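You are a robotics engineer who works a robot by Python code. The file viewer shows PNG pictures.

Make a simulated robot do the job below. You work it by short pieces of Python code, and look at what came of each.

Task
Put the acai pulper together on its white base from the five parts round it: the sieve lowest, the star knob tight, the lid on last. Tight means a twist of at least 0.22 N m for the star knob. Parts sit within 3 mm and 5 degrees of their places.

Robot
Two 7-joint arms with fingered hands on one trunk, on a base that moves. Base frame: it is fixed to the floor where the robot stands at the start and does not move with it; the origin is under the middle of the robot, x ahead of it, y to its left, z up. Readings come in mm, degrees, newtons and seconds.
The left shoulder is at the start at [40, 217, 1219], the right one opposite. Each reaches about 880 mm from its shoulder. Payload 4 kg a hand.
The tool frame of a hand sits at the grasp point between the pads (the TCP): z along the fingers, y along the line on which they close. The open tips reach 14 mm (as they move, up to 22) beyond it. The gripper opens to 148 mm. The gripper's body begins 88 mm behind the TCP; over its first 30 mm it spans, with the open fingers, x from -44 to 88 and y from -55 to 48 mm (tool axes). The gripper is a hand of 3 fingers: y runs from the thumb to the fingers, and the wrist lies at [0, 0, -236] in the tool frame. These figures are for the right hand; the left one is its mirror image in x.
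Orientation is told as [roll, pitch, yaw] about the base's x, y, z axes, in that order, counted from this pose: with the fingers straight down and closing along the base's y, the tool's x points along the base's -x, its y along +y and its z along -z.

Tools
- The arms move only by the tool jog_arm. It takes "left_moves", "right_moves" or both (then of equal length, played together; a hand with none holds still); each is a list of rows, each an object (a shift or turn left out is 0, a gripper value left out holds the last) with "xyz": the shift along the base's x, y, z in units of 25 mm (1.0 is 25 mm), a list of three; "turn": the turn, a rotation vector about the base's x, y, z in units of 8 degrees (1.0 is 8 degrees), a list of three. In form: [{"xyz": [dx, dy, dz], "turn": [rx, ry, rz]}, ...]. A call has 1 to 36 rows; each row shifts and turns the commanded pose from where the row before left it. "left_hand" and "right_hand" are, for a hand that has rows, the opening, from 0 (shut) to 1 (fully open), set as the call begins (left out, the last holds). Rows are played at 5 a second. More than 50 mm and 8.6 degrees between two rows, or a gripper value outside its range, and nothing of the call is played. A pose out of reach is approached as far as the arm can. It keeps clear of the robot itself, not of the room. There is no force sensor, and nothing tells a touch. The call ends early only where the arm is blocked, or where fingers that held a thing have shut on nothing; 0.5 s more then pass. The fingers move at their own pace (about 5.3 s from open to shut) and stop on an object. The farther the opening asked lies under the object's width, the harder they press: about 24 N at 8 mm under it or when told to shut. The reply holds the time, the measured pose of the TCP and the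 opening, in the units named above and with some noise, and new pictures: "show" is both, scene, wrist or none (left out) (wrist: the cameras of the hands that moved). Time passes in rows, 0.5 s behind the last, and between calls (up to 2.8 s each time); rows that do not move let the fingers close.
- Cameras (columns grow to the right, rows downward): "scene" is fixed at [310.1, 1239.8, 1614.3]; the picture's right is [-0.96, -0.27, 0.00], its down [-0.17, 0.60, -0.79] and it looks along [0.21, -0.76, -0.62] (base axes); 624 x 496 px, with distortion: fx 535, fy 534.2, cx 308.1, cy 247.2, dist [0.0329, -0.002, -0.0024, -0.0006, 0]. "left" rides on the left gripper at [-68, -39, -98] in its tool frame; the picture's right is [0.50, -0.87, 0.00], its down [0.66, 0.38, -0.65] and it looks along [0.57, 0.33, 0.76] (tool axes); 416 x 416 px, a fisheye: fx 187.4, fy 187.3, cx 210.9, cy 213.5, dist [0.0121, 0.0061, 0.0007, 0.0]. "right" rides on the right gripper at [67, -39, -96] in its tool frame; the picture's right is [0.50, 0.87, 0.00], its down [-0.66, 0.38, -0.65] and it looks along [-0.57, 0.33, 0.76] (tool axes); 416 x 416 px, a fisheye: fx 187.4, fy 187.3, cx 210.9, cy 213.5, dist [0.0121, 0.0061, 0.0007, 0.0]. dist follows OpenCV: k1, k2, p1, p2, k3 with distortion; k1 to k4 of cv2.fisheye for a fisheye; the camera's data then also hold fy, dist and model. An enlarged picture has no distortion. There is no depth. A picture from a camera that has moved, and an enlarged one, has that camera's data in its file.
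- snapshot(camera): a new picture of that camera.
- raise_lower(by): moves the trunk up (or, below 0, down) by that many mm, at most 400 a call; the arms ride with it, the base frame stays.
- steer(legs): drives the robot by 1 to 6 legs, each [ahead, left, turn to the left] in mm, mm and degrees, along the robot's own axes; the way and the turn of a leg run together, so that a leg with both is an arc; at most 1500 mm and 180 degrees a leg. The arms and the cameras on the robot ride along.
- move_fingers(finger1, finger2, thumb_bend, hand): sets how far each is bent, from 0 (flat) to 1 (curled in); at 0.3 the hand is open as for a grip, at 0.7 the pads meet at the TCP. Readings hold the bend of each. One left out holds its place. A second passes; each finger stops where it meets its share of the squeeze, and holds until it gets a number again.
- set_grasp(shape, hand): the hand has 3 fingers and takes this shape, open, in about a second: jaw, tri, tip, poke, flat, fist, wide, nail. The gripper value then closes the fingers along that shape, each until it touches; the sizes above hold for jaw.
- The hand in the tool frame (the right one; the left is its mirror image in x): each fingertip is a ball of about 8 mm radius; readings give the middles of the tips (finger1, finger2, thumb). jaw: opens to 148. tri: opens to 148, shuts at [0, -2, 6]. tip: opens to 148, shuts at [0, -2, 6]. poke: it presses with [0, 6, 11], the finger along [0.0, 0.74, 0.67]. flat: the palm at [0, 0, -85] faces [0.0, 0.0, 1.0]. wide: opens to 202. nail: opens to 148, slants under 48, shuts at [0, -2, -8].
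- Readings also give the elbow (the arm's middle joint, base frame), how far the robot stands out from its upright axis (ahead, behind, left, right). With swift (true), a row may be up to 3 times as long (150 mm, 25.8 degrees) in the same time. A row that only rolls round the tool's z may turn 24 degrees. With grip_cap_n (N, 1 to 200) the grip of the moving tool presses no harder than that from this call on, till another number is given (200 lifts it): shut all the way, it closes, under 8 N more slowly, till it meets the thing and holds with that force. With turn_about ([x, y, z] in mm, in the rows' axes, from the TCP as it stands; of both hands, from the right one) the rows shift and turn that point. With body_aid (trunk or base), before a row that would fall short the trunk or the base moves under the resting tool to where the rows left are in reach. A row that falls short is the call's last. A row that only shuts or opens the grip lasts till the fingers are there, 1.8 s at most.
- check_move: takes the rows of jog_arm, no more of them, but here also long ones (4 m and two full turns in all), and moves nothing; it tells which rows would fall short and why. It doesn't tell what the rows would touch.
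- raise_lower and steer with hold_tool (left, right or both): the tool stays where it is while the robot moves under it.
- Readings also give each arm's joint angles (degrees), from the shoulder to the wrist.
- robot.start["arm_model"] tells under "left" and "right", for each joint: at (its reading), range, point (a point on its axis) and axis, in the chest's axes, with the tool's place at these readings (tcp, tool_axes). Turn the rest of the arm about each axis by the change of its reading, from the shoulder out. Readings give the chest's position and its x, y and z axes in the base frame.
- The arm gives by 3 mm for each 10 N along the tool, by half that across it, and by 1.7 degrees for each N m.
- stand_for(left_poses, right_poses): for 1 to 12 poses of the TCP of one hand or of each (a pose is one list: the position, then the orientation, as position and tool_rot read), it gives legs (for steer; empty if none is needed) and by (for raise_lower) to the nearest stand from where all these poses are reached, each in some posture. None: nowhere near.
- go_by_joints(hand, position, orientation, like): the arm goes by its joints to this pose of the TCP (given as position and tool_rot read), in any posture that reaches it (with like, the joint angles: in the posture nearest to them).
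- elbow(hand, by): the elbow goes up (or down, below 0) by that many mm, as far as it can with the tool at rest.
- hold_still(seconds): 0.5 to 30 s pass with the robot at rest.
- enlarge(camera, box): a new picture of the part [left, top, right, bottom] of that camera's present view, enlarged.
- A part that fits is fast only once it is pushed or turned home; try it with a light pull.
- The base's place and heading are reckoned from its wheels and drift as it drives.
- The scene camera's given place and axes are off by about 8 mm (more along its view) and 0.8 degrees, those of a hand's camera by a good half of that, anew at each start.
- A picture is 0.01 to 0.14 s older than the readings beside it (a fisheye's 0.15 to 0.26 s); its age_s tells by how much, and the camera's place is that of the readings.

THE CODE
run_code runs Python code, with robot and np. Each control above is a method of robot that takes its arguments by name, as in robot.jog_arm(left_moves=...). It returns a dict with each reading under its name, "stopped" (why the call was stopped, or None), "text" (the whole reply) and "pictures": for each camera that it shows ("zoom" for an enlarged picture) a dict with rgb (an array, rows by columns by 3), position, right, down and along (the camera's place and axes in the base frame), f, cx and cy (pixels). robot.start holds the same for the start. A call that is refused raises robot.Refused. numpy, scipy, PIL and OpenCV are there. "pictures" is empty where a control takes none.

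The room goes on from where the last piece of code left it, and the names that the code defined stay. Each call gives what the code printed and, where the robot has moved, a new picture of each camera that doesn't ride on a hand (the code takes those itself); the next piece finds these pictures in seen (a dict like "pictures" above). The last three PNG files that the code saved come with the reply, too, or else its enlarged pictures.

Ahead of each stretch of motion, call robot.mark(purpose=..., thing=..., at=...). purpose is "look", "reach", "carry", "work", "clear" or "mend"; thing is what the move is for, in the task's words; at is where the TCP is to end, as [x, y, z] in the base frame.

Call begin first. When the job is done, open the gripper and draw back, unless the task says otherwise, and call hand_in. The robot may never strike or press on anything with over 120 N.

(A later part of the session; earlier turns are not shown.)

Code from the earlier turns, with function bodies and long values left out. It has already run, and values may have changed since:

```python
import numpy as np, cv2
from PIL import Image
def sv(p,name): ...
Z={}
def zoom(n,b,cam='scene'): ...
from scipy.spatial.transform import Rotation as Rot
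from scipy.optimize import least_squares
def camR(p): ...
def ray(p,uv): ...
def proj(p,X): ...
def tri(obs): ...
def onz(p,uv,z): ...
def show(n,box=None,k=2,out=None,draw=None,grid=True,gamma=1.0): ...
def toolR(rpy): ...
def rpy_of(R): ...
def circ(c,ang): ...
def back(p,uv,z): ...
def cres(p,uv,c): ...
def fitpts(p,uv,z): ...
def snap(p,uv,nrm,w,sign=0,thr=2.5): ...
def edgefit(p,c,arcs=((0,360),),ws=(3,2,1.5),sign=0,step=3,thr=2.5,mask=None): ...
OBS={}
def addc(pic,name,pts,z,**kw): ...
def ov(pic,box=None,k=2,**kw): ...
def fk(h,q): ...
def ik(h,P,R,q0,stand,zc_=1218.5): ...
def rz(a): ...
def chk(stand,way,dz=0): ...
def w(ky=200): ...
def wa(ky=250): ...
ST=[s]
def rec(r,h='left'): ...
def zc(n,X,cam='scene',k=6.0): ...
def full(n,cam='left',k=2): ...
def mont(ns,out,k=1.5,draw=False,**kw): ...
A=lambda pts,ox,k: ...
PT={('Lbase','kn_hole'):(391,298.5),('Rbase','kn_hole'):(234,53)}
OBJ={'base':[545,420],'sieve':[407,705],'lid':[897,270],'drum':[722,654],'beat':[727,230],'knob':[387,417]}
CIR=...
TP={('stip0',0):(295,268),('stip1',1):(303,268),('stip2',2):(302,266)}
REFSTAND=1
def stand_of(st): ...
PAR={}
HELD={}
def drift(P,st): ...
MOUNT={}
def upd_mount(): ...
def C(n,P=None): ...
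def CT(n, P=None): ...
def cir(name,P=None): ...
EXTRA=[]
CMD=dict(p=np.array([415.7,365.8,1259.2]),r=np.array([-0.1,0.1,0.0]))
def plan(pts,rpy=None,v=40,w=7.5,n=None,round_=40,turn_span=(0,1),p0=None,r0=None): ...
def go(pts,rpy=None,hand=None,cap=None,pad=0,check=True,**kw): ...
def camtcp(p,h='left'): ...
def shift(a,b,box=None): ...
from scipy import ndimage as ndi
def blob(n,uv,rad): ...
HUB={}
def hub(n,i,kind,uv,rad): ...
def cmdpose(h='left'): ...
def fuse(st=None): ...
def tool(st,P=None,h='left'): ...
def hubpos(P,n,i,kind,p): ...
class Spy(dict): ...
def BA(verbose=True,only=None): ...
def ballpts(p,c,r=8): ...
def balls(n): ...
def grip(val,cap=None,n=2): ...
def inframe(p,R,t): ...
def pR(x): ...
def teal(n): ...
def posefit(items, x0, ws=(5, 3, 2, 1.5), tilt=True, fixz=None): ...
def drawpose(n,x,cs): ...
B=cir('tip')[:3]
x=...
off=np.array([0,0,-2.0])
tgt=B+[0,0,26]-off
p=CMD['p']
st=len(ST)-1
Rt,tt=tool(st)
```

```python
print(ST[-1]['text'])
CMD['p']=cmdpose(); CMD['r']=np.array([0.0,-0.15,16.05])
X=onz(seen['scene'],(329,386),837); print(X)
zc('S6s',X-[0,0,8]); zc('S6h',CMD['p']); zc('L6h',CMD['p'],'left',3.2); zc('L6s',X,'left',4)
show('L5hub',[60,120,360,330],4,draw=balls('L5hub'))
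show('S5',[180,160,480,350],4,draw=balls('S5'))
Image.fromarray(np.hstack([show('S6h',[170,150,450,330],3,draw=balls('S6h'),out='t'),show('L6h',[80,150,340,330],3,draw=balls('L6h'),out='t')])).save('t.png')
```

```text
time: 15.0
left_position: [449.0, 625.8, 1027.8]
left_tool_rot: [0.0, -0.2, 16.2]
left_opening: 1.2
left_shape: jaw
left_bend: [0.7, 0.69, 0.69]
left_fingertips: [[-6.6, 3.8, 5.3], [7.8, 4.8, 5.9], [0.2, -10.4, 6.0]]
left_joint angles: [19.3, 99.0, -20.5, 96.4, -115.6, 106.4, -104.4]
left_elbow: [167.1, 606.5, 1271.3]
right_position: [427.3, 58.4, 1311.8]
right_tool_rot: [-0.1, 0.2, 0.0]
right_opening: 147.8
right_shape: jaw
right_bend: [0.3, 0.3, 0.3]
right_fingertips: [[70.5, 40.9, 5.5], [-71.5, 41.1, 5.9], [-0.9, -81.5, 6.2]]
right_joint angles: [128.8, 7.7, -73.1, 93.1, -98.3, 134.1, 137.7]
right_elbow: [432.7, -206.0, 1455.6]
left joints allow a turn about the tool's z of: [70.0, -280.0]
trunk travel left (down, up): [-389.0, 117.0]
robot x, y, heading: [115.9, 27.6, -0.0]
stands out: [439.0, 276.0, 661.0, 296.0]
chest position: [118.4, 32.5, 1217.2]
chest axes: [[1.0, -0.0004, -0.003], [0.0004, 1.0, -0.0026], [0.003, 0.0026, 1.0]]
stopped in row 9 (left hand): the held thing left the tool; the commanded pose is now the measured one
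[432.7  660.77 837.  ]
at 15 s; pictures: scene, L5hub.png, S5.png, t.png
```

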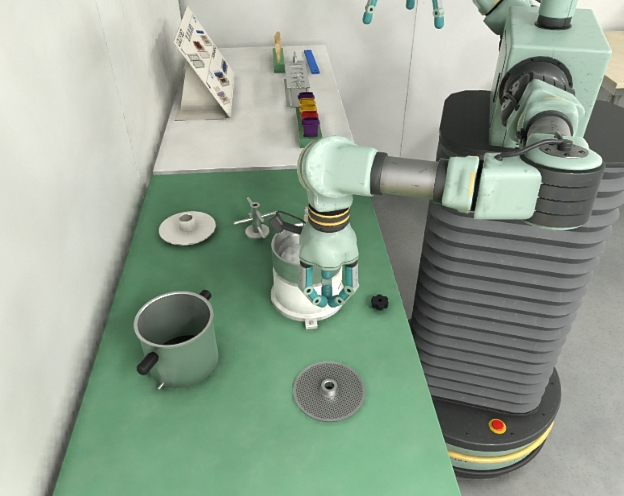

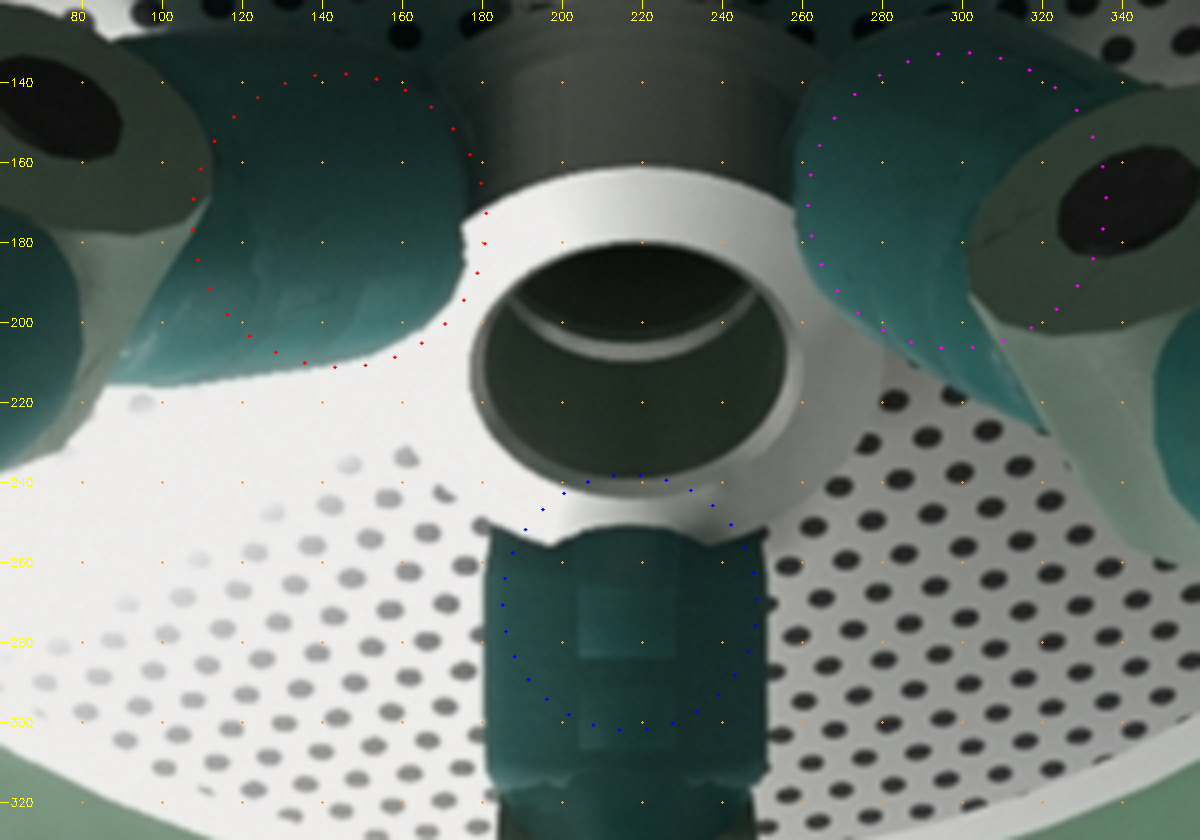

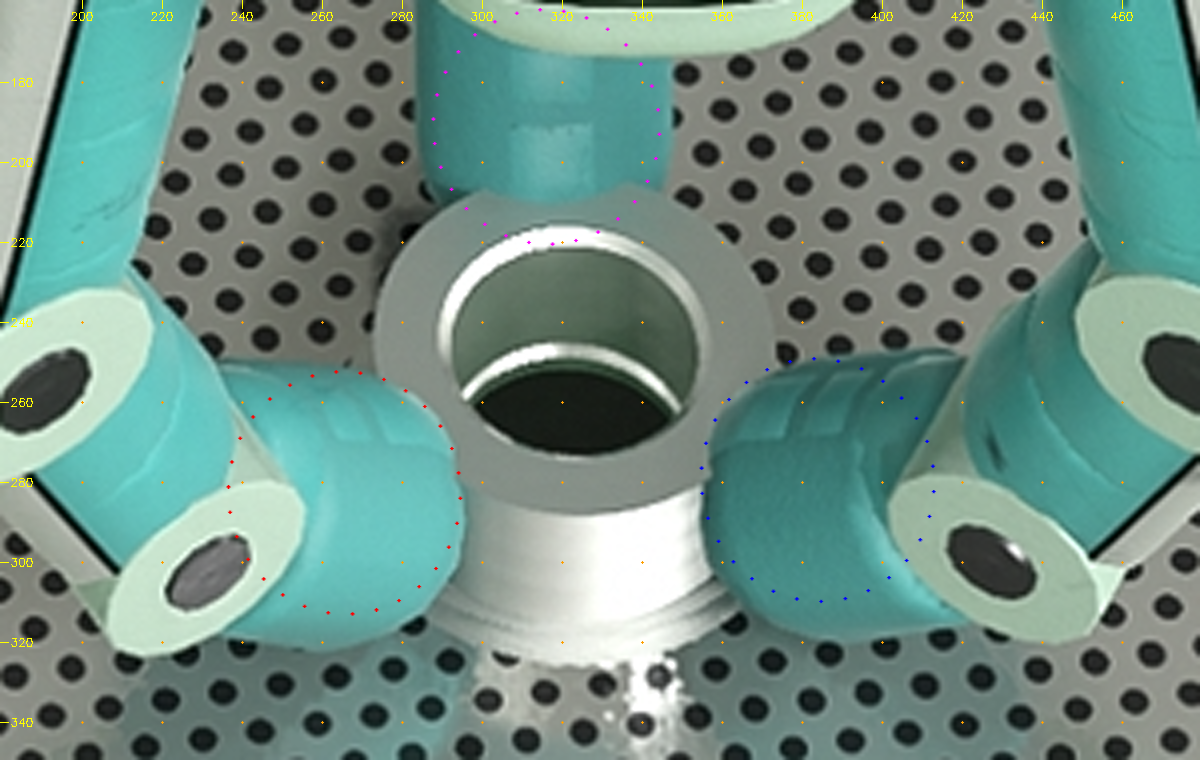

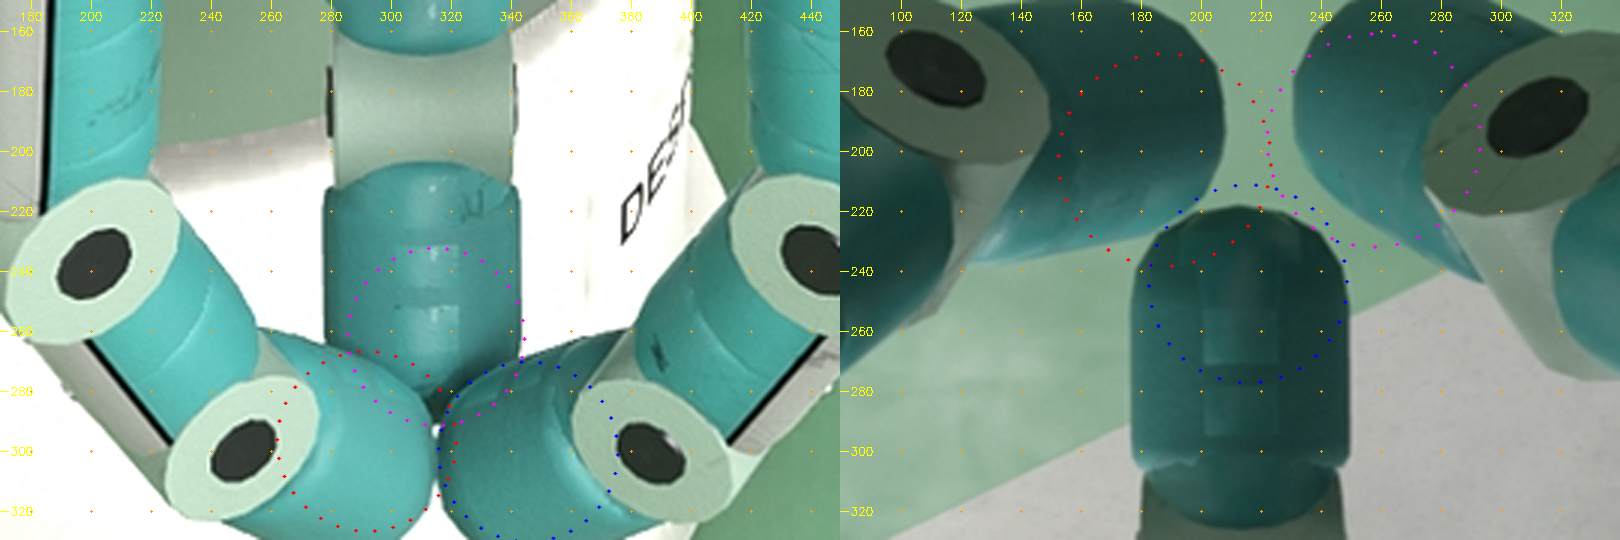

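```python
hub('S5',0,'d',(232,302),18);hub('S5',1,'d',(428,300),18);hub('S5',0,'p',(191,257),21);hub('S5',1,'p',(479,254),21)
hub('L5hub',0,'d',(71,146),27)
hub('L4all',0,'d',(133,184),14);hub('L4all',0,'p',(58,228),25)
hub('S4',0,'d',(229,326),18);hub('S4',1,'d',(422,324),18);hub('S4',0,'p',(189,284),21);hub('S4',1,'p',(471,280),21)
hub('S6h',0,'d',(251,300),18);hub('S6h',1,'d',(387,301),18);hub('S6h',0,'p',(201,237),21);hub('S6h',1,'p',(442,236),21)
hub('L6h',0,'d',(112,172),25)
def autoc(pic,name,**kw):
    p=C(pic); c,e,q=edgefit(p,cir(name),**kw); OBS[(pic,name)]=e; print(pic,name,c,q)
autoc('L6all','rim_o',sign=-1,ws=(3,2,1.5),step=2)
PT[('L6all','kn_hole')]=(158.5,329.3)
SD=BA(only=['hub','w','base','tip','sv_','knob','kn_'])
show('S6s'); show('L6s')
```

```text
S5 0 d [231.5  302.63] [-0.5   0.63]
S5 1 d [427.19 300.15] [-0.81  0.15]
S5 0 p [190.48 257.52] [-0.52  0.52]
S5 1 p [477.61 253.34] [-1.39 -0.66]
L5hub 0 d [ 72.77 146.43] [1.77 0.43]
L4all 0 d [133.51 184.56] [0.51 0.56]
L4all 0 p [ 57.66 228.44] [-0.34  0.44]
S4 0 d [229.13 326.3 ] [0.13 0.3 ]
S4 1 d [421.38 324.2 ] [-0.62  0.2 ]
S4 0 p [188.49 283.89] [-0.51 -0.11]
S4 1 p [470.66 279.95] [-0.34 -0.05]
S6h 0 d [250.83 300.05] [-0.17  0.05]
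S6h 1 d [386.33 300.99] [-0.67 -0.01]
S6h 0 p [201.07 237.66] [0.07 0.66]
S6h 1 p [442.58 236.51] [0.58 0.51]
L6h 0 d [111.69 172.6 ] [-0.31  0.6 ]
L6all rim_o [540.87 418.97 963.33  71.69] (180, 48, 0.18)
big: [(('Rd2', 'dr_o'), 12), (('L6h', 0, 'd'), 48)]
('c', 'kn_hole') [840.62   4.28] +- [0.98 0.08]
('c', 'sv_hole') [836.92   9.34] +- [0.98 0.08]
('c', 'sv_hub') [836.66  14.  ] +- [0.98 0.07]
('c', 'sv_o') [823.61  64.91] +- [0.99 0.13]
('c', 'tip') [1049.03    3.13] +- [0.87 0.06]
('cam', 'left') [-0.3   1.67  4.18  0.47  0.11  0.21] +- [0.31 0.27 0.83 0.07 0.06 0.1 ]
('cam', 'right') [10.19 -0.82 -8.46 -0.21  0.2   0.36] +- [1.14 1.3  1.31 0.09 0.08 0.12]
('cam', 'scene') [-1.13 -4.49  4.88  0.08 -0.54 -0.28] +- [1.17 1.06 1.31 0.05 0.04 0.09]
('hub', 'd', 0) [ 78.36 -15.67] +- [0.25 0.81]
('hub', 'd', 2) [ 49.24 -11.29] +- [0.26 0.98]
('hub', 'd', 4) [35.93 -8.88] +- [0.27 1.03]
('hub', 'd', 5) [35.84 -9.27] +- [0.27 1.07]
('hub', 'd', 6) [26.57 -8.96] +- [0.31 1.03]
('hub', 'p', 2) [ 58.15 -43.6 ] +- [0.25 0.94]
('hub', 'p', 4) [ 49.04 -39.77] +- [0.26 0.98]
('hub', 'p', 5) [ 49.   -40.15] +- [0.33 1.22]
('hub', 'p', 6) [ 41.04 -38.92] +- [0.34 1.07]
('o', 'base') [540.43 418.21] +- [0.51 0.52]
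('o', 'knob') [384.67 415.85] +- [0.48 0.52]
('st', 'left', 6) [ 0.42  0.14  0.23  0.01  0.01 -0.04] +- [0.34 0.47 0.48 0.07 0.08 0.06]
('w', 'd') [8.82] +- [0.37]
('w', 'p') [9.5] +- [0.43]
at 15 s; pictures: S6s.png, L6s.png
```

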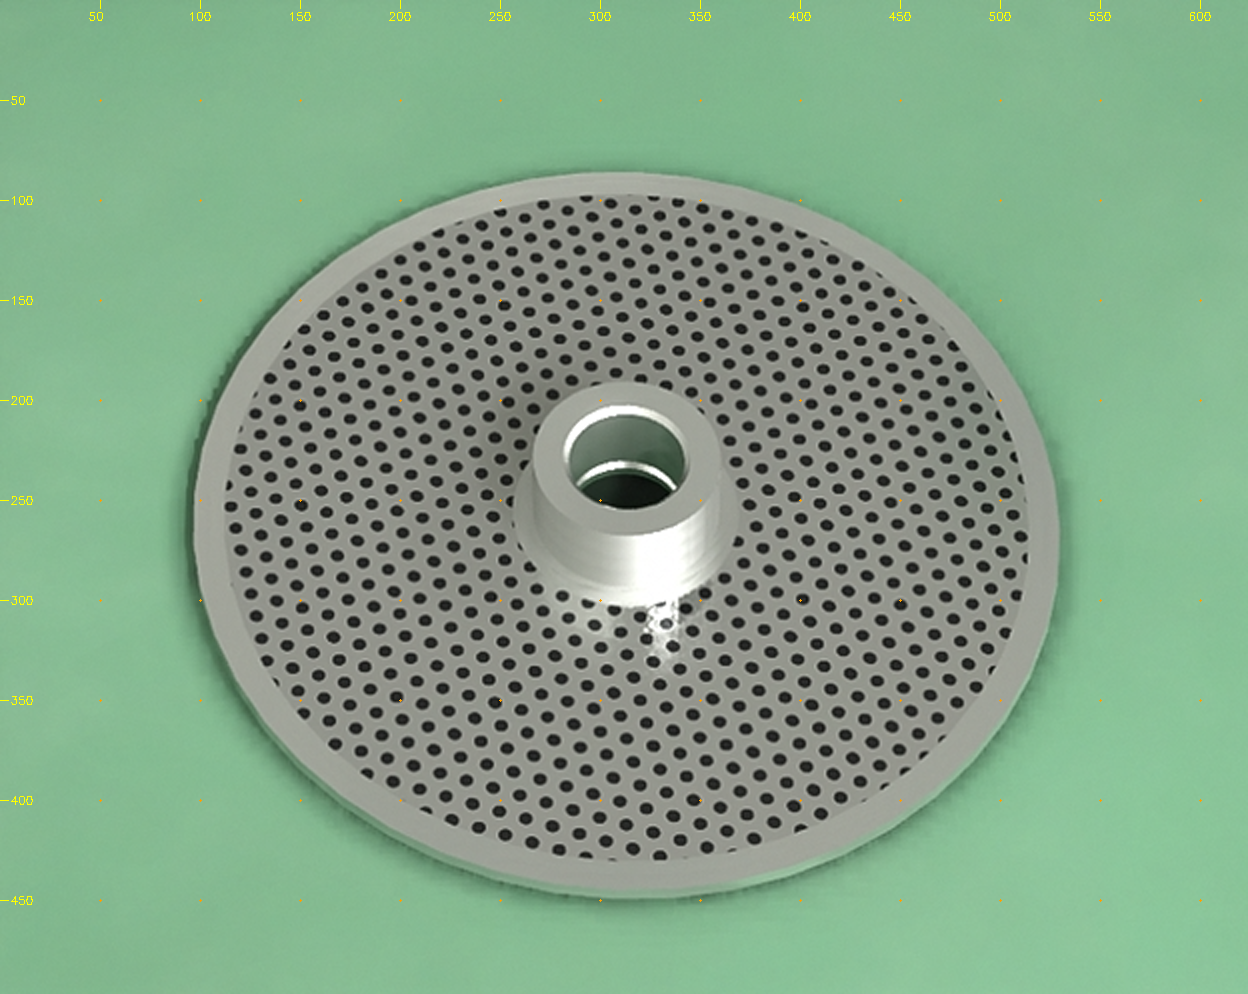

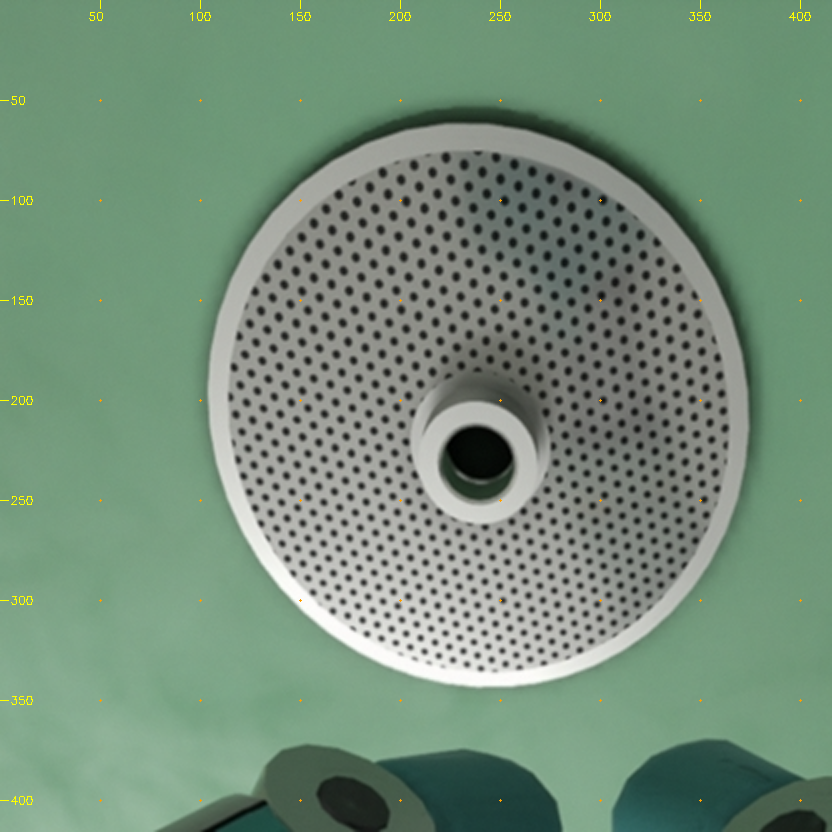

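```python
del HUB[('L6h',0,'d')]
def newc(pic,name,obj,pts,z,r,**kw):
    p=C(pic); c=fitpts(p,pts,z); c,e,q=edgefit(p,c,**kw); OBS[(pic,name)]=e; print(pic,name,c,q)
    OBJ.setdefault(obj,list(c[:2])); CIR.setdefault(name,[obj,z,r]); return c
newc('L6s','s2_o','sieve2',A([(208,390),(748,415),(470,123),(490,687)],0,2),823.6,65,sign=-1)
newc('L6s','s2_hole','sieve2',A([(439,465),(518,465),(478,424),(479,505)],0,2),836.9,9.3,sign=1,step=6)
newc('S6s','s2_o','sieve2',A([(194,515),(1059,540),(620,172),(630,890)],0,2),823.6,65,arcs=((195,375),))
newc('S6s','s2_hub','sieve2',A([(532,458),(721,458),(626,382),(628,535)],0,2),836.7,14,step=5)
SD=BA(only=['s2','sieve','base'])
c=cir('s2_hub'); G=np.array([c[0]+0.3,c[1]+0.3,835.8])
robot.mark(purpose='mend',thing='sieve',at=G.tolist())
go([G+[0,0,70],G+[0,0,28]],[0,0.1,16],hand=0.30,v=28,round_=40)
st=len(ST)-1
zc('L7all',G,'left',2.0);zc('L7hub',G,'left',3.5);zc('S7',G)
Rt,tt=tool(st)
for n,k,sg in[('L7all','s2_o',-1),('L7hub','s2_hole',1)]: autoc(n,k,sign=sg,ws=(6,3,1.5))
print(tt,CMD); show('S7')
```

```text
L6s s2_o [437.38 650.76 823.6   64.98] (120, 120, 0.16)
L6s s2_hole [437.7  650.59 836.9    8.58] (60, 53, 0.12)
S6s s2_o [437.22 650.49 823.6   64.82] (60, 60, 0.15)
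S6s s2_hub [437.2  650.65 836.7   13.98] (72, 63, 0.17)
big: [(('Rd2', 'dr_o'), 12)]
('c', 's2_hole') [835.79   8.61] +- [1.11 0.15]
('c', 's2_hub') [836.62  13.98] +- [1.04 0.11]
('c', 's2_o') [823.58  64.91] +- [1.05 0.16]
('cam', 'left') [-0.42  1.88  4.25  0.48  0.13  0.19] +- [0.31 0.27 0.83 0.07 0.06 0.1 ]
('cam', 'right') [10.02 -0.71 -8.51 -0.22  0.2   0.35] +- [1.14 1.3  1.31 0.09 0.08 0.12]
('cam', 'scene') [-1.34 -4.77  5.27  0.11 -0.54 -0.26] +- [1.16 1.06 1.31 0.05 0.04 0.09]
('o', 'base') [540.5  418.42] +- [0.51 0.52]
('o', 'sieve') [406.93 704.42] +- [0.34 0.41]
('o', 'sieve2') [437.23 650.65] +- [0.34 0.5 ]
('st', 'left', 6) [ 0.4   0.12  0.08 -0.02  0.04 -0.05] +- [0.34 0.45 0.48 0.07 0.06 0.06]
st 7 t 17.7 stopped None pos [437.5, 650.6, 864.4] rot [-0.1, -0.1, 16.0] open 43.6 
  q [16.6, 91.6, -40.6, 89.6, -110.2, 77.5, -97.3] tips [[-26.7, 14.6, 5.9], [25.8, 15.1, 5.9], [-0.2, -29.6, 5.2]] chest [118.5, 32.5, 1217.2]
  rows 10 err [-0.03 -0.35  0.6 ] [-0.1 -0.2  0. ]
read/cam/cmd [437.5 650.6 864.4] [436.12 650.2  865.29] [437.1  650.5  863.79] rot [-0.1, -0.1, 16.0] [-0.01 -0.17 15.94]
L7all s2_o [438.62 649.81 823.58  63.9 ] (120, 96, 0.22)
L7hub s2_hole [438.39 650.08 835.79   8.96] (120, 78, 0.32)
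[436.86 650.42 864.43] {'p': array([437.53, 650.95, 863.8 ]), 'r': array([ 0. ,  0.1, 16. ])}
at 18 s; pictures: scene, S7.png
```

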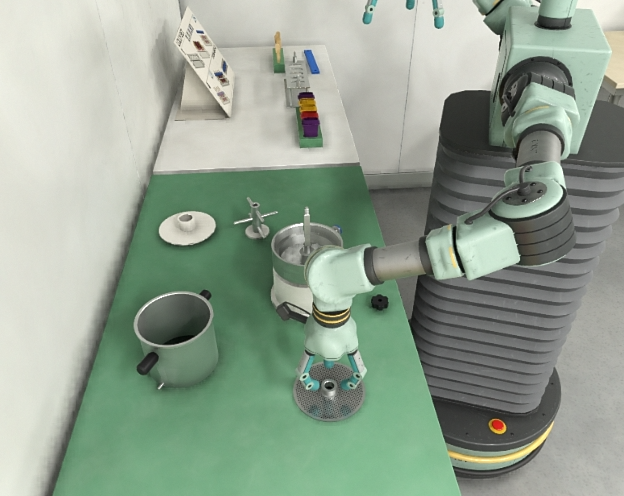

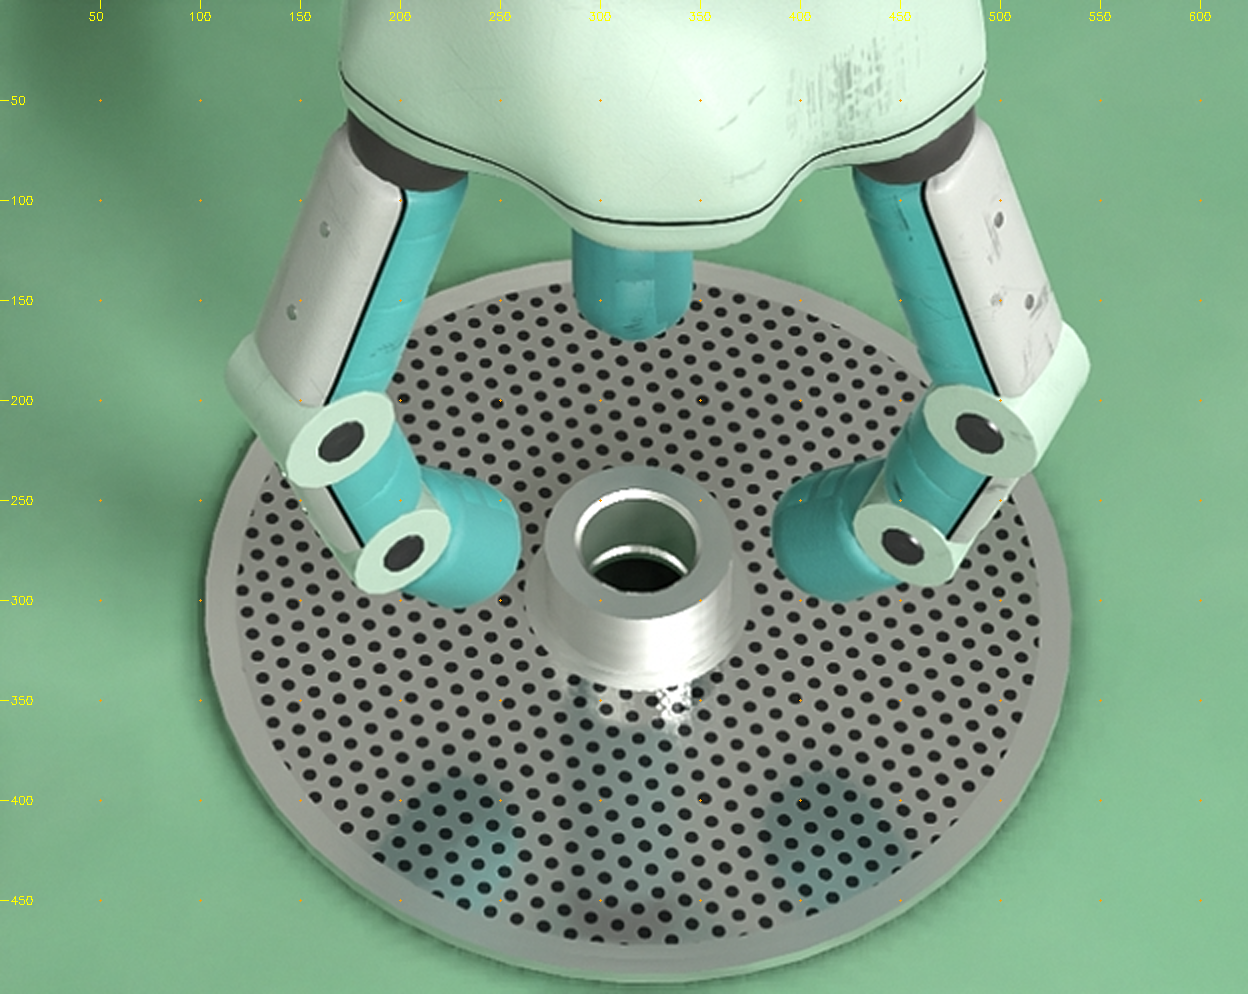

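```python
Z['old']=Z['L7all'];Z['olds']=Z['S7']
zc('L7all',G,'left',2.0);zc('L7hub',G,'left',3.5);zc('S7',G)
print(shift('old','L7all',[140,100,280,260]),shift('olds','S7',[400,0,600,200]),camtcp(Z['old']),camtcp(Z['L7all']))
del Z['old'],Z['olds']
for n,k,sg in[('L7all','s2_o',-1)]: autoc(n,k,sign=sg,ws=(6,3,1.5))
del OBS[('L7hub','s2_hole')]
hub('S7',0,'d',(202,277),18);hub('S7',1,'d',(451,273),18);hub('S7',0,'p',(171,221),21);hub('S7',1,'p',(490,217),21)
SD=BA(only=['s2','sieve','base',', 7']); print(tool(7)[1])
ov('L7all',None,2.5)
```

```text
((-0.018354597316161403, -0.01548188513075388), 0.9317328749431504) ((0.021030239982025023, 0.025479316992687018), 0.977955912399292) (array([436.12, 650.2 , 865.29]), array([-0.01, -0.17, 15.94])) (array([436.12, 650.2 , 865.29]), array([-0.01, -0.17, 15.94]))
L7all s2_o [438.64 649.79 823.58  63.88] (120, 96, 0.18)
S7 0 d [201.53 276.39] [-0.47 -0.61]
S7 1 d [450.71 272.97] [-0.29 -0.03]
S7 0 p [170.35 220.58] [-0.65 -0.42]
S7 1 p [489.05 216.55] [-0.95 -0.45]
big: [(('Rd2', 'dr_o'), 12)]
('c', 's2_hole') [834.97   8.61] +- [1.07 0.15]
('c', 's2_hub') [835.74  14.  ] +- [0.97 0.11]
('c', 's2_o') [822.64  64.99] +- [0.98 0.15]
('cam', 'left') [-0.45  1.87  4.18  0.51  0.13  0.18] +- [0.27 0.26 0.83 0.06 0.06 0.1 ]
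('cam', 'right') [ 9.9  -1.08 -8.57 -0.22  0.2   0.34] +- [1.11 1.29 1.31 0.09 0.08 0.12]
('cam', 'scene') [-1.56 -4.43  5.57  0.11 -0.54 -0.24] +- [1.11 1.02 1.3  0.05 0.04 0.08]
('hub', 'd', 7) [45.59 -9.03] +- [0.3  1.13]
('hub', 'p', 7) [ 56.14 -41.71] +- [0.32 1.16]
('o', 'base') [540.66 418.24] +- [0.48 0.51]
('o', 'sieve') [406.9 704.4] +- [0.31 0.39]
('o', 'sieve2') [437.34 650.2 ] +- [0.31 0.41]
('st', 'left', 7) [-0.11  0.22  0.92 -0.01  0.02 -0.02] +- [0.32 0.41 0.46 0.08 0.07 0.08]
[436.76 650.65 865.34]
at 18 s; pictures: L7all.png
```

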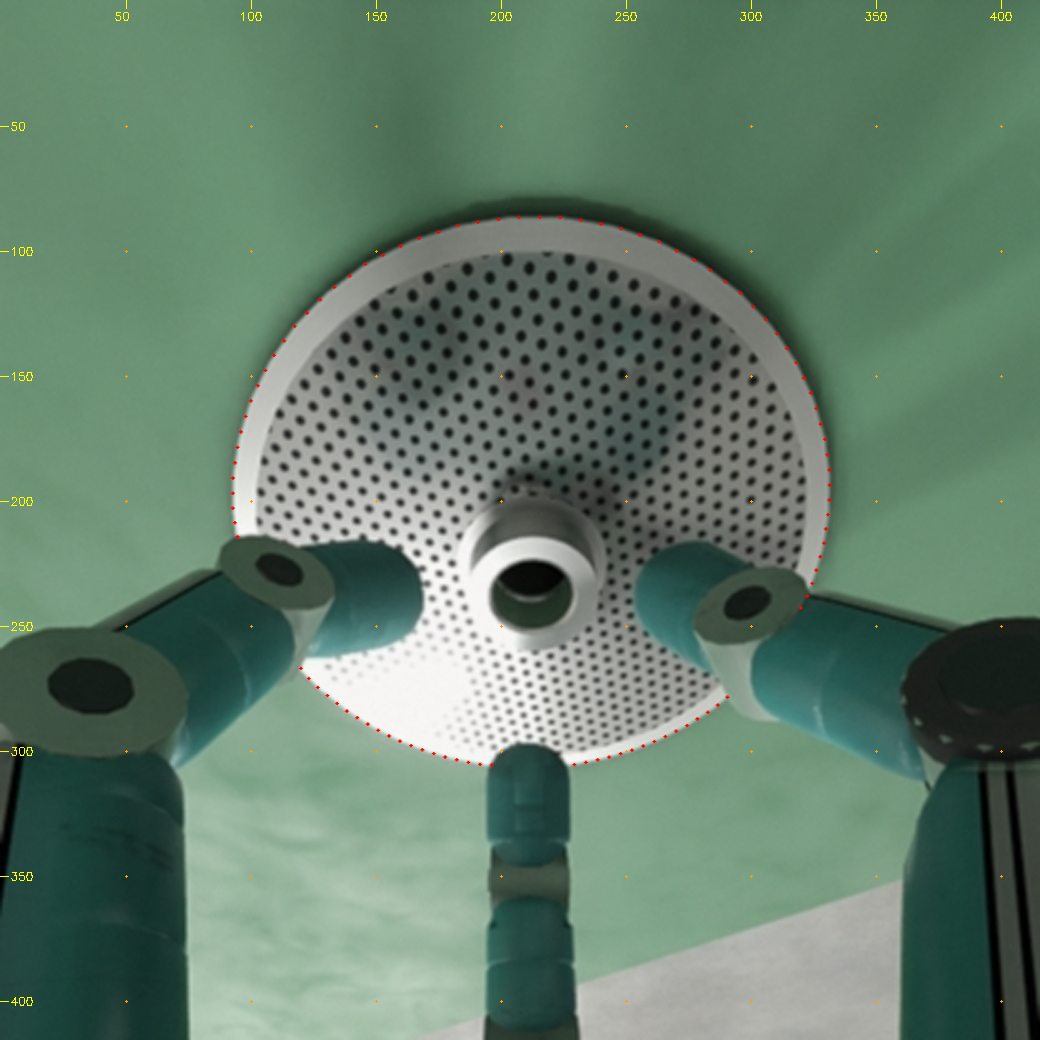

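```python
LAG={2:(np.array([0,-0.2,1.8]),[.3,.4,1.]),7:(np.array([0,0,1.4]),[.3,.3,1.]),6:(np.zeros(3),[2,2,3.])}
def C(n,P=None,lag=True):
    P=PAR if P is None else P
    p=dict(Z[n]); h=p.get('cam','scene'); e=P.get(('cam',h),np.zeros(6)); dR=Rot.from_rotvec(np.radians(e[3:])).as_matrix()
    if h=='scene': R=dR@Rot.from_matrix(camR(p)).as_matrix(); t=p['position']+e[:3]
    else:
        Rt,tt=tool(p['st'],P,h); R=Rt@dR@MOUNT[h][0]; t=tt+Rt@(MOUNT[h][1]+e[:3])
        if lag and h=='left': t=t+P.get(('lag',p['st']),np.zeros(3))
    p['position']=t;p['right'],p['down'],p['along']=R.T; return p
def CT(n,P=None): return inframe(C(n,P,False),*tool(Z[n]['st'],P))
import inspect
XPRI={}
def BA(only=None):
    pri={('cam','scene'):(np.zeros(6),[7,9,8,.6,.6,.6]),('cam','left'):(np.zeros(6),[4,4,4,.35,.35,.35]),('cam','right'):(np.zeros(6),[4,4,4,.35,.35,.35])}
    used=set()
    for (pic,n) in list(OBS)+list(PT)+list(TP)+[k[:2] for k in HUB]:
        p=Z[pic]; h=p.get('cam','scene'); held=n not in CIR or CIR[n][0] in HELD
        if n in CIR: used.add(n)
        for hh in ([h] if h!='scene' else [])+(['left'] if held else []):
            pri[('st',hh,p['st'])]=(np.zeros(6),[.6,.6,.5,.08,.08,.08])
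            if stand_of(p['st'])!=REFSTAND: pri[('drift',stand_of(p['st']))]=(np.zeros(3),[4,4,.6])
    for n in used:
        o=CIR[n][0]; pri[('o',o)]=(np.array(OBJ[o],float),[HELD.get(o,100)]*2); pri[('c',n)]=(np.array(CIR[n][1:],float),[100,100])
    for (n,i,kind) in HUB:
        pri[('hub',kind,Z[n]['st'])]=(np.array([55.,-20]),[50,50]); pri[('w',kind)]=(np.array([9.]),[3])
    for st,v in LAG.items(): pri[('lag',st)]=v
    pri.update(XPRI)
    keys=list(pri); ix=np.cumsum([0]+[len(pri[k][0]) for k in keys])
    x0=np.concatenate([PAR.get(k,pri[k][0]) for k in keys]); mu=np.concatenate([pri[k][0] for k in keys]); sg=np.concatenate([pri[k][1] for k in keys])
    un=lambda x:{k:x[ix[i]:ix[i+1]] for i,k in enumerate(keys)}
    terms=[]
    for (pic,n),e in OBS.items():
        e=e[np.linspace(0,len(e)-1,min(len(e),30)).astype(int)]
        def f(P,pic=pic,n=n,e=e):
            r=cres((CT if CIR[n][0] in HELD else C)(pic,P),e,cir(n,P)); return (r-0.5*r.mean())/(0.4*np.sqrt(len(e)/6))
        terms.append(((pic,n),f))
    for (pic,n),uv in PT.items(): terms.append(((pic,n),lambda P,pic=pic,n=n,uv=uv:(proj((CT if CIR[n][0] in HELD else C)(pic,P),cir(n,P)[:3])[0]-uv)/0.8))
    for (pic,i),uv in TP.items(): terms.append(((pic,i),lambda P,pic=pic,i=i,uv=uv:(proj(CT(pic,P),ST[Z[pic]['st']]['left_fingertips'][i])[0]-uv)/5))
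    for (n,i,kind),uv in HUB.items():
        def f(P,n=n,i=i,kind=kind,uv=uv):
            p=CT(n,P); X=hubpos(P,n,i,kind,p); return (proj(p,X)[0]-uv)/(0.4*p['f']/((X-p['position'])@p['along']))
        terms.append(((n,i,kind),f))
    for i,f in enumerate(EXTRA): terms.append((('extra',i),f))
    x=x0.copy()
    for it in range(8):
        H=np.diag(1/sg**2); g=(x-mu)/sg**2; rs=[]
        for nm,f in terms:
            sp=Spy(un(x)); sp.log=set(); r=np.atleast_1d(f(sp)); cols=[j for i,k in enumerate(keys) if k in sp.log for j in range(ix[i],ix[i+1])]
            J=np.zeros((len(r),len(cols))); y=x.copy(); Py=un(y)
            for a,j in enumerate(cols):
                y[j]+=1e-3; J[:,a]=(f(Py)-r)/1e-3; y[j]-=1e-3
            w=1/(1+(r@r)/30) if it>1 else 1
            H[np.ix_(cols,cols)]+=w*J.T@J; g[cols]+=w*J.T@r; rs.append((nm,r@r))
        dx=-np.linalg.solve(H,g); x+=dx
        if it>2 and np.abs(dx).max()<0.02: break
    PAR.update(un(x)); SD=un(np.sqrt(np.diag(np.linalg.inv(H))))
    print('big:',[(n,round(v)) for n,v in rs if v>10])
    for k in sorted(keys,key=str):
        if (k[0]=='st' and k[2]==len(ST)-1) or (k[0]!='st' and (only is None or k[0]=='cam' or any(o in str(k) for o in only))): print(k,PAR[k],'+-',SD[k])
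    return SD
EXTRA.append(lambda P:(cir('s2_o',P)[2:]-cir('sv_o',P)[2:])/0.05)
SD=BA(only=['s2','sieve','base','hub','lag','tip','boss']); tt=tool(7)[1]; print(tt,tool(4)[1])
c=cir('s2_o'); d=np.array([c[0]-tt[0],c[1]-tt[1],c[2]+11.8-tt[2]]); print(d)
_go=go
def go(*a,pad=1,**k): return _go(*a,pad=pad,**k)
go([CMD['p']+d],v=8,pad=0)
grip(0,24,n=3)
zc('L9hub',CMD['p'],'left',3.2); zc('S9',CMD['p']); print(tool(len(ST)-1)[1])
show('L9hub',[60,120,360,330],4);show('S9',[180,160,480,350],4)
```

```text
big: [(('Rd2', 'dr_o'), 12)]
('c', 'boss') [942.11  15.94] +- [0.94 0.07]
('c', 's2_hole') [835.83   8.6 ] +- [1.11 0.15]
('c', 's2_hub') [836.49  13.99] +- [1.04 0.11]
('c', 's2_o') [823.51  64.91] +- [1.03 0.12]
('c', 'sv_hub') [836.59  14.01] +- [1.01 0.07]
('c', 'tip') [1049.07    3.13] +- [0.88 0.06]
('cam', 'left') [-0.35  1.83  4.1   0.51  0.12  0.14] +- [0.34 0.35 0.84 0.06 0.06 0.1 ]
('cam', 'right') [ 9.79 -1.13 -8.69 -0.22  0.21  0.32] +- [1.1  1.3  1.27 0.09 0.08 0.12]
('cam', 'scene') [-1.65 -4.87  5.48  0.11 -0.54 -0.23] +- [1.13 1.01 1.27 0.05 0.04 0.09]
('hub', 'd', 0) [ 78.33 -15.56] +- [0.29 0.84]
('hub', 'd', 2) [ 49.21 -10.86] +- [0.32 1.12]
('hub', 'd', 4) [35.84 -8.67] +- [0.35 1.18]
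('hub', 'd', 5) [35.76 -8.93] +- [0.35 1.22]
('hub', 'd', 6) [25.84 -8.89] +- [0.41 1.3 ]
('hub', 'd', 7) [ 45.48 -10.3 ] +- [0.4  1.32]
('hub', 'p', 2) [ 58.18 -43.61] +- [0.3  1.04]
('hub', 'p', 4) [ 49.03 -39.97] +- [0.32 1.1 ]
('hub', 'p', 5) [ 49.   -40.19] +- [0.42 1.4 ]
('hub', 'p', 6) [ 41.02 -39.36] +- [0.43 1.3 ]
('hub', 'p', 7) [ 56.02 -42.94] +- [0.42 1.34]
('lag', 2) [ 0.29  0.23 -0.07] +- [0.25 0.32 0.62]
('lag', 6) [-0.23 -0.02 -0.08] +- [0.44 0.7  0.71]
('lag', 7) [-0.05  0.1   1.83] +- [0.24 0.28 0.68]
('o', 'base') [540.69 418.19] +- [0.48 0.53]
('o', 'sieve') [406.95 704.2 ] +- [0.28 0.38]
('o', 'sieve2') [437.27 650.45] +- [0.28 0.42]
('st', 'left', 7) [-0.11  0.43  0.11 -0.   -0.   -0.01] +- [0.3  0.41 0.47 0.08 0.08 0.08]
[436.75 650.85 864.53] [407.5  704.07 838.56]
[  0.52  -0.41 -29.23]
st 8 t 19.3 stopped None pos [438.8, 650.9, 838.3] rot [0.2, -0.5, 16.1] open 44.1 
  q [15.6, 88.6, -41.2, 87.4, -111.7, 75.2, -96.7] tips [[-26.7, 14.6, 5.9], [25.8, 15.1, 5.9], [-0.2, -29.6, 5.2]] chest [119.1, 32.8, 1217.4]
  rows 6 err [0.75 0.35 3.73] [ 0.2 -0.6  0.1]
st 9 t 21.3 stopped None pos [438.8, 650.3, 838.6] rot [-0.2, -0.1, 16.1] open 24.0 
  q [15.9, 88.1, -41.0, 87.0, -111.8, 76.1, -97.4] tips [[-14.5, 9.0, 5.4], [17.2, 10.5, 5.7], [0.0, -17.7, 5.3]] chest [119.4, 32.6, 1217.4]
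read/cam/cmd [438.8 650.3 838.6] [438.9  649.7  836.86] [438.14 650.4  835.6 ] rot [-0.2, -0.1, 16.1] [-0.22  0.01 15.98]
[438.54 650.14 836.69]
at 21 s; pictures: scene, L9hub.png, S9.png
```

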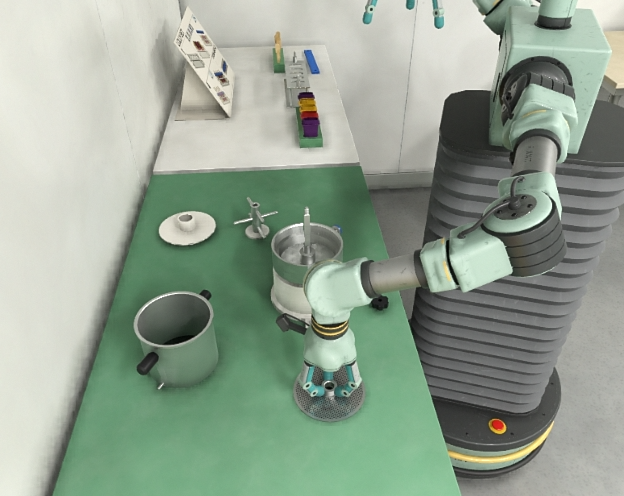

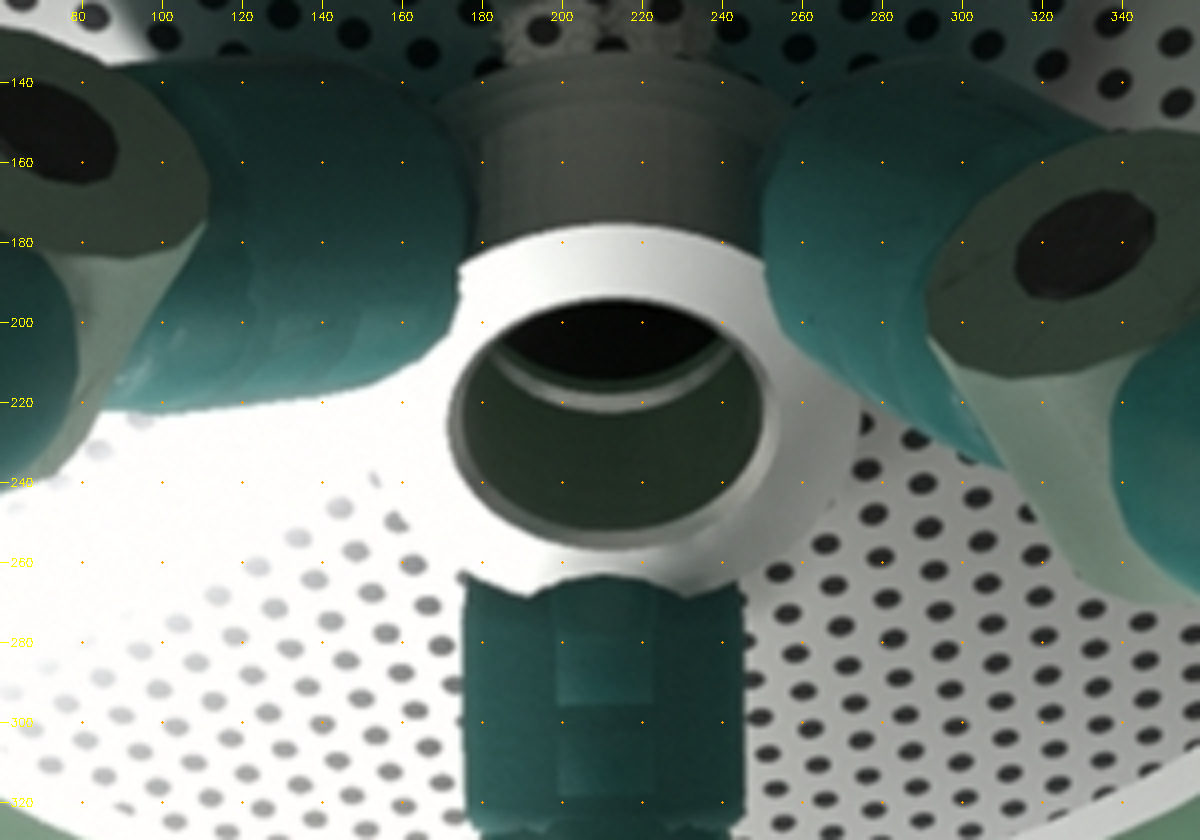

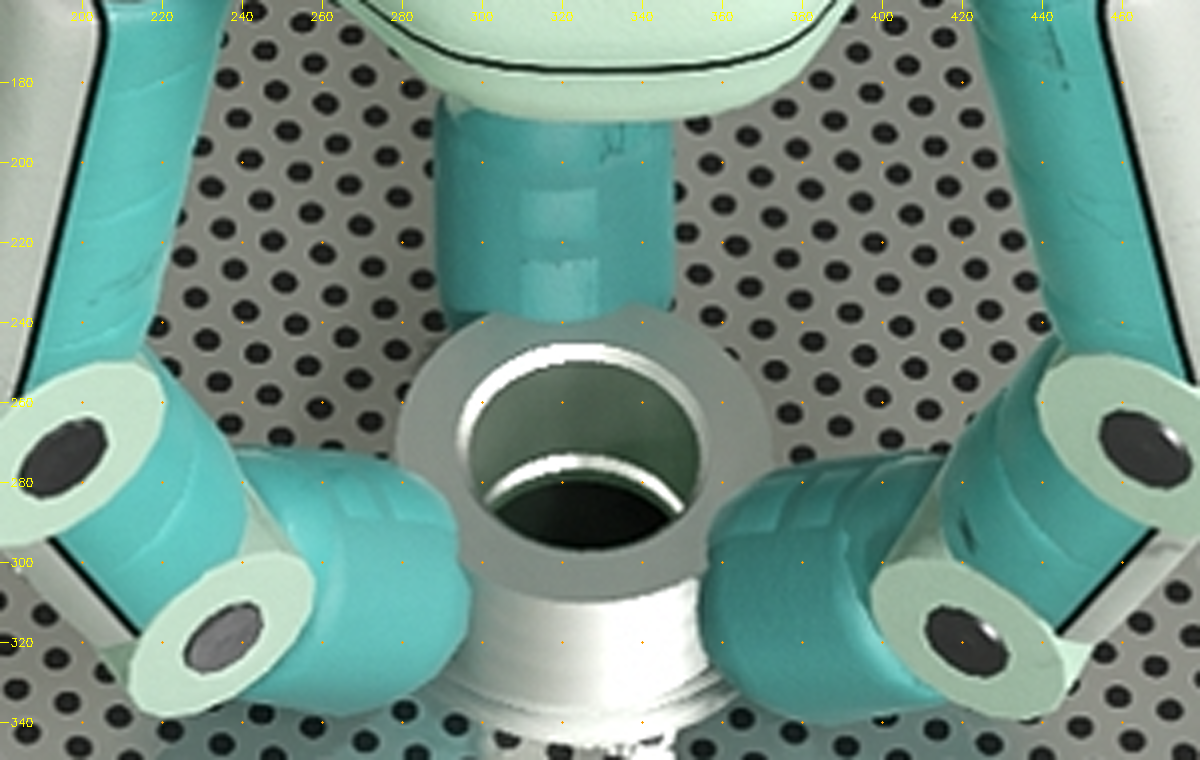

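```python
def inhand(nh,na=None):
    p=CT(nh); c,e,q=edgefit(p,[0,0,1.5,9.3],sign=1,ws=(6,3,1.5),arcs=((130,290),),step=4)
    p0=dict(p); out=[c.round(2),q]
    if na:
        p=CT(na); c,e,q=edgefit(p,[0,0,14.7,64.9],sign=-1,ws=(6,3,1.5),mask=teal(na),step=2)
        f=lambda x:cres(inframe(p,pR(x),x[:3]),e,np.array([0,0,0,64.9]))
        out+=[least_squares(f,[c[0],c[1],14.7,0,0],loss='cauchy',f_scale=0.5).x,q]
    print(nh,*out); return out
def boxz(n,box,cam='left'):
    Z[n]=robot.enlarge(camera=cam,box=box)['pictures']['zoom']; Z[n]['cam']=cam; Z[n]['st']=len(ST)-1
zc('L9all',CMD['p'],'left',2.0); boxz('H9',[165,120,255,210])
inhand('L4hub','L4all');inhand('L5hub','L5all');inhand('L9hub','L9all')
robot.mark(purpose='carry',thing='sieve',at=[540.7,418.2,966])
go([CMD['p']+[0,0,40]],v=4.5,pad=1)
zc('L10hub',CMD['p'],'left',3.2);zc('L10all',CMD['p'],'left',2.0); boxz('H10',[165,120,255,210]); inhand('L10hub','L10all'); print(shift('H9','H10',[140,20,290,400]),Z['H10']['f'])
mont(['H9','H10'],'a')
```

```text
L4hub [-0.07 -0.41  1.5   9.37] (40, 38, 0.15) [ 0.45 -0.08 15.44 -0.29  0.09] (180, 139, 0.23)
L5hub [-0.47 -0.62  1.5   8.89] (40, 35, 0.32) [ 0.57 -0.3  15.45 -0.43  0.02] (180, 139, 0.28)
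L9hub [1.02 1.39 1.5  9.4 ] (40, 34, 0.12) [ 0.93  1.42 14.62 -0.4  -0.06] (180, 140, 0.27)
st 10 t 24.2 stopped None pos [438.1, 650.8, 875.3] rot [0.0, 0.2, 16.0] open 23.8 
  q [17.3, 92.1, -39.8, 90.1, -110.7, 79.9, -97.9] tips [[-14.5, 9.0, 5.4], [17.2, 10.5, 5.7], [0.0, -17.7, 5.3]] chest [119.2, 33.6, 1216.3]
  rows 14 err [0.05 0.25 0.73] [0.  0.1 0. ]
read/cam/cmd [438.1 650.8 875.3] [436.59 649.49 875.66] [438.17 650.38 875.84] rot [0.0, 0.2, 16.0] [ 0.05  0.19 15.96]
L10hub [0.98 1.31 1.5  9.38] (40, 37, 0.09) [ 1.06  1.5  14.77 -0.56 -0.09] (180, 138, 0.35)
((19.958586883170533, 9.290475512879738), 0.16777170446183948) 775.9
at 24 s; pictures: scene, a.png
```

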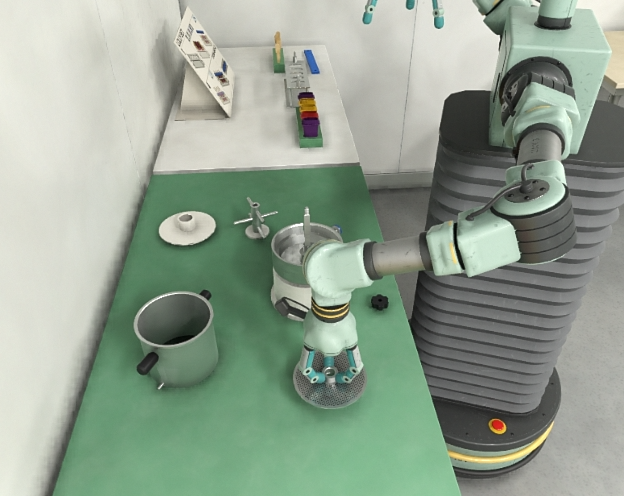

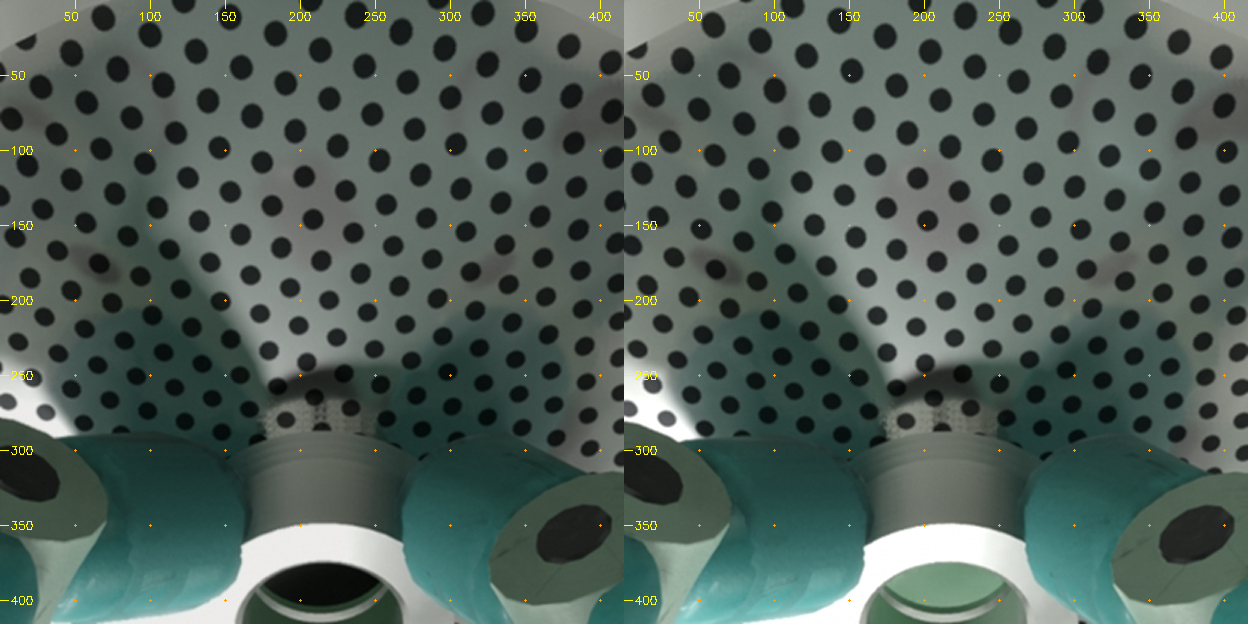

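```python
p=CMD['p']
r=go([p+[0,0,50],[480,572,1082]],v=14,round_=60,pad=0)
def ih():
    n='L%d'%(len(ST)-1); P_=np.array(ST[-1]['left_position']); zc(n+'hub',P_,'left',3.2);zc(n+'all',P_,'left',2.0); boxz('H%d'%(len(ST)-1),[165,120,255,210]); return inhand(n+'hub',n+'all')
if not r['stopped']: ih(); mont(['H10','H11'],'a')
```

```text
st 11 t 29.3 stopped None pos [480.2, 571.2, 1082.7] rot [0.0, 0.1, 16.0] open 23.8 
  q [61.3, 82.6, -37.7, 99.2, -152.8, 151.3, -121.9] tips [[-14.5, 9.0, 5.4], [17.2, 10.5, 5.7], [0.0, -17.7, 5.3]] chest [119.6, 33.4, 1216.6]
  rows 20 err [ 0.2 -0.8  0.7] [0. 0. 0.]
read/cam/cmd [ 480.2  571.2 1082.7] [ 479.53  571.87 1082.13] [ 480.41  572.13 1083.34] rot [0.0, 0.1, 16.0] [-0.01  0.2  15.9 ]
L11hub [1.02 0.98 1.5  9.36] (40, 35, 0.19) [ 1.22  1.45 14.35 -0.41 -0.37] (180, 78, 0.26)
at 29 s; pictures: scene, a.png
```

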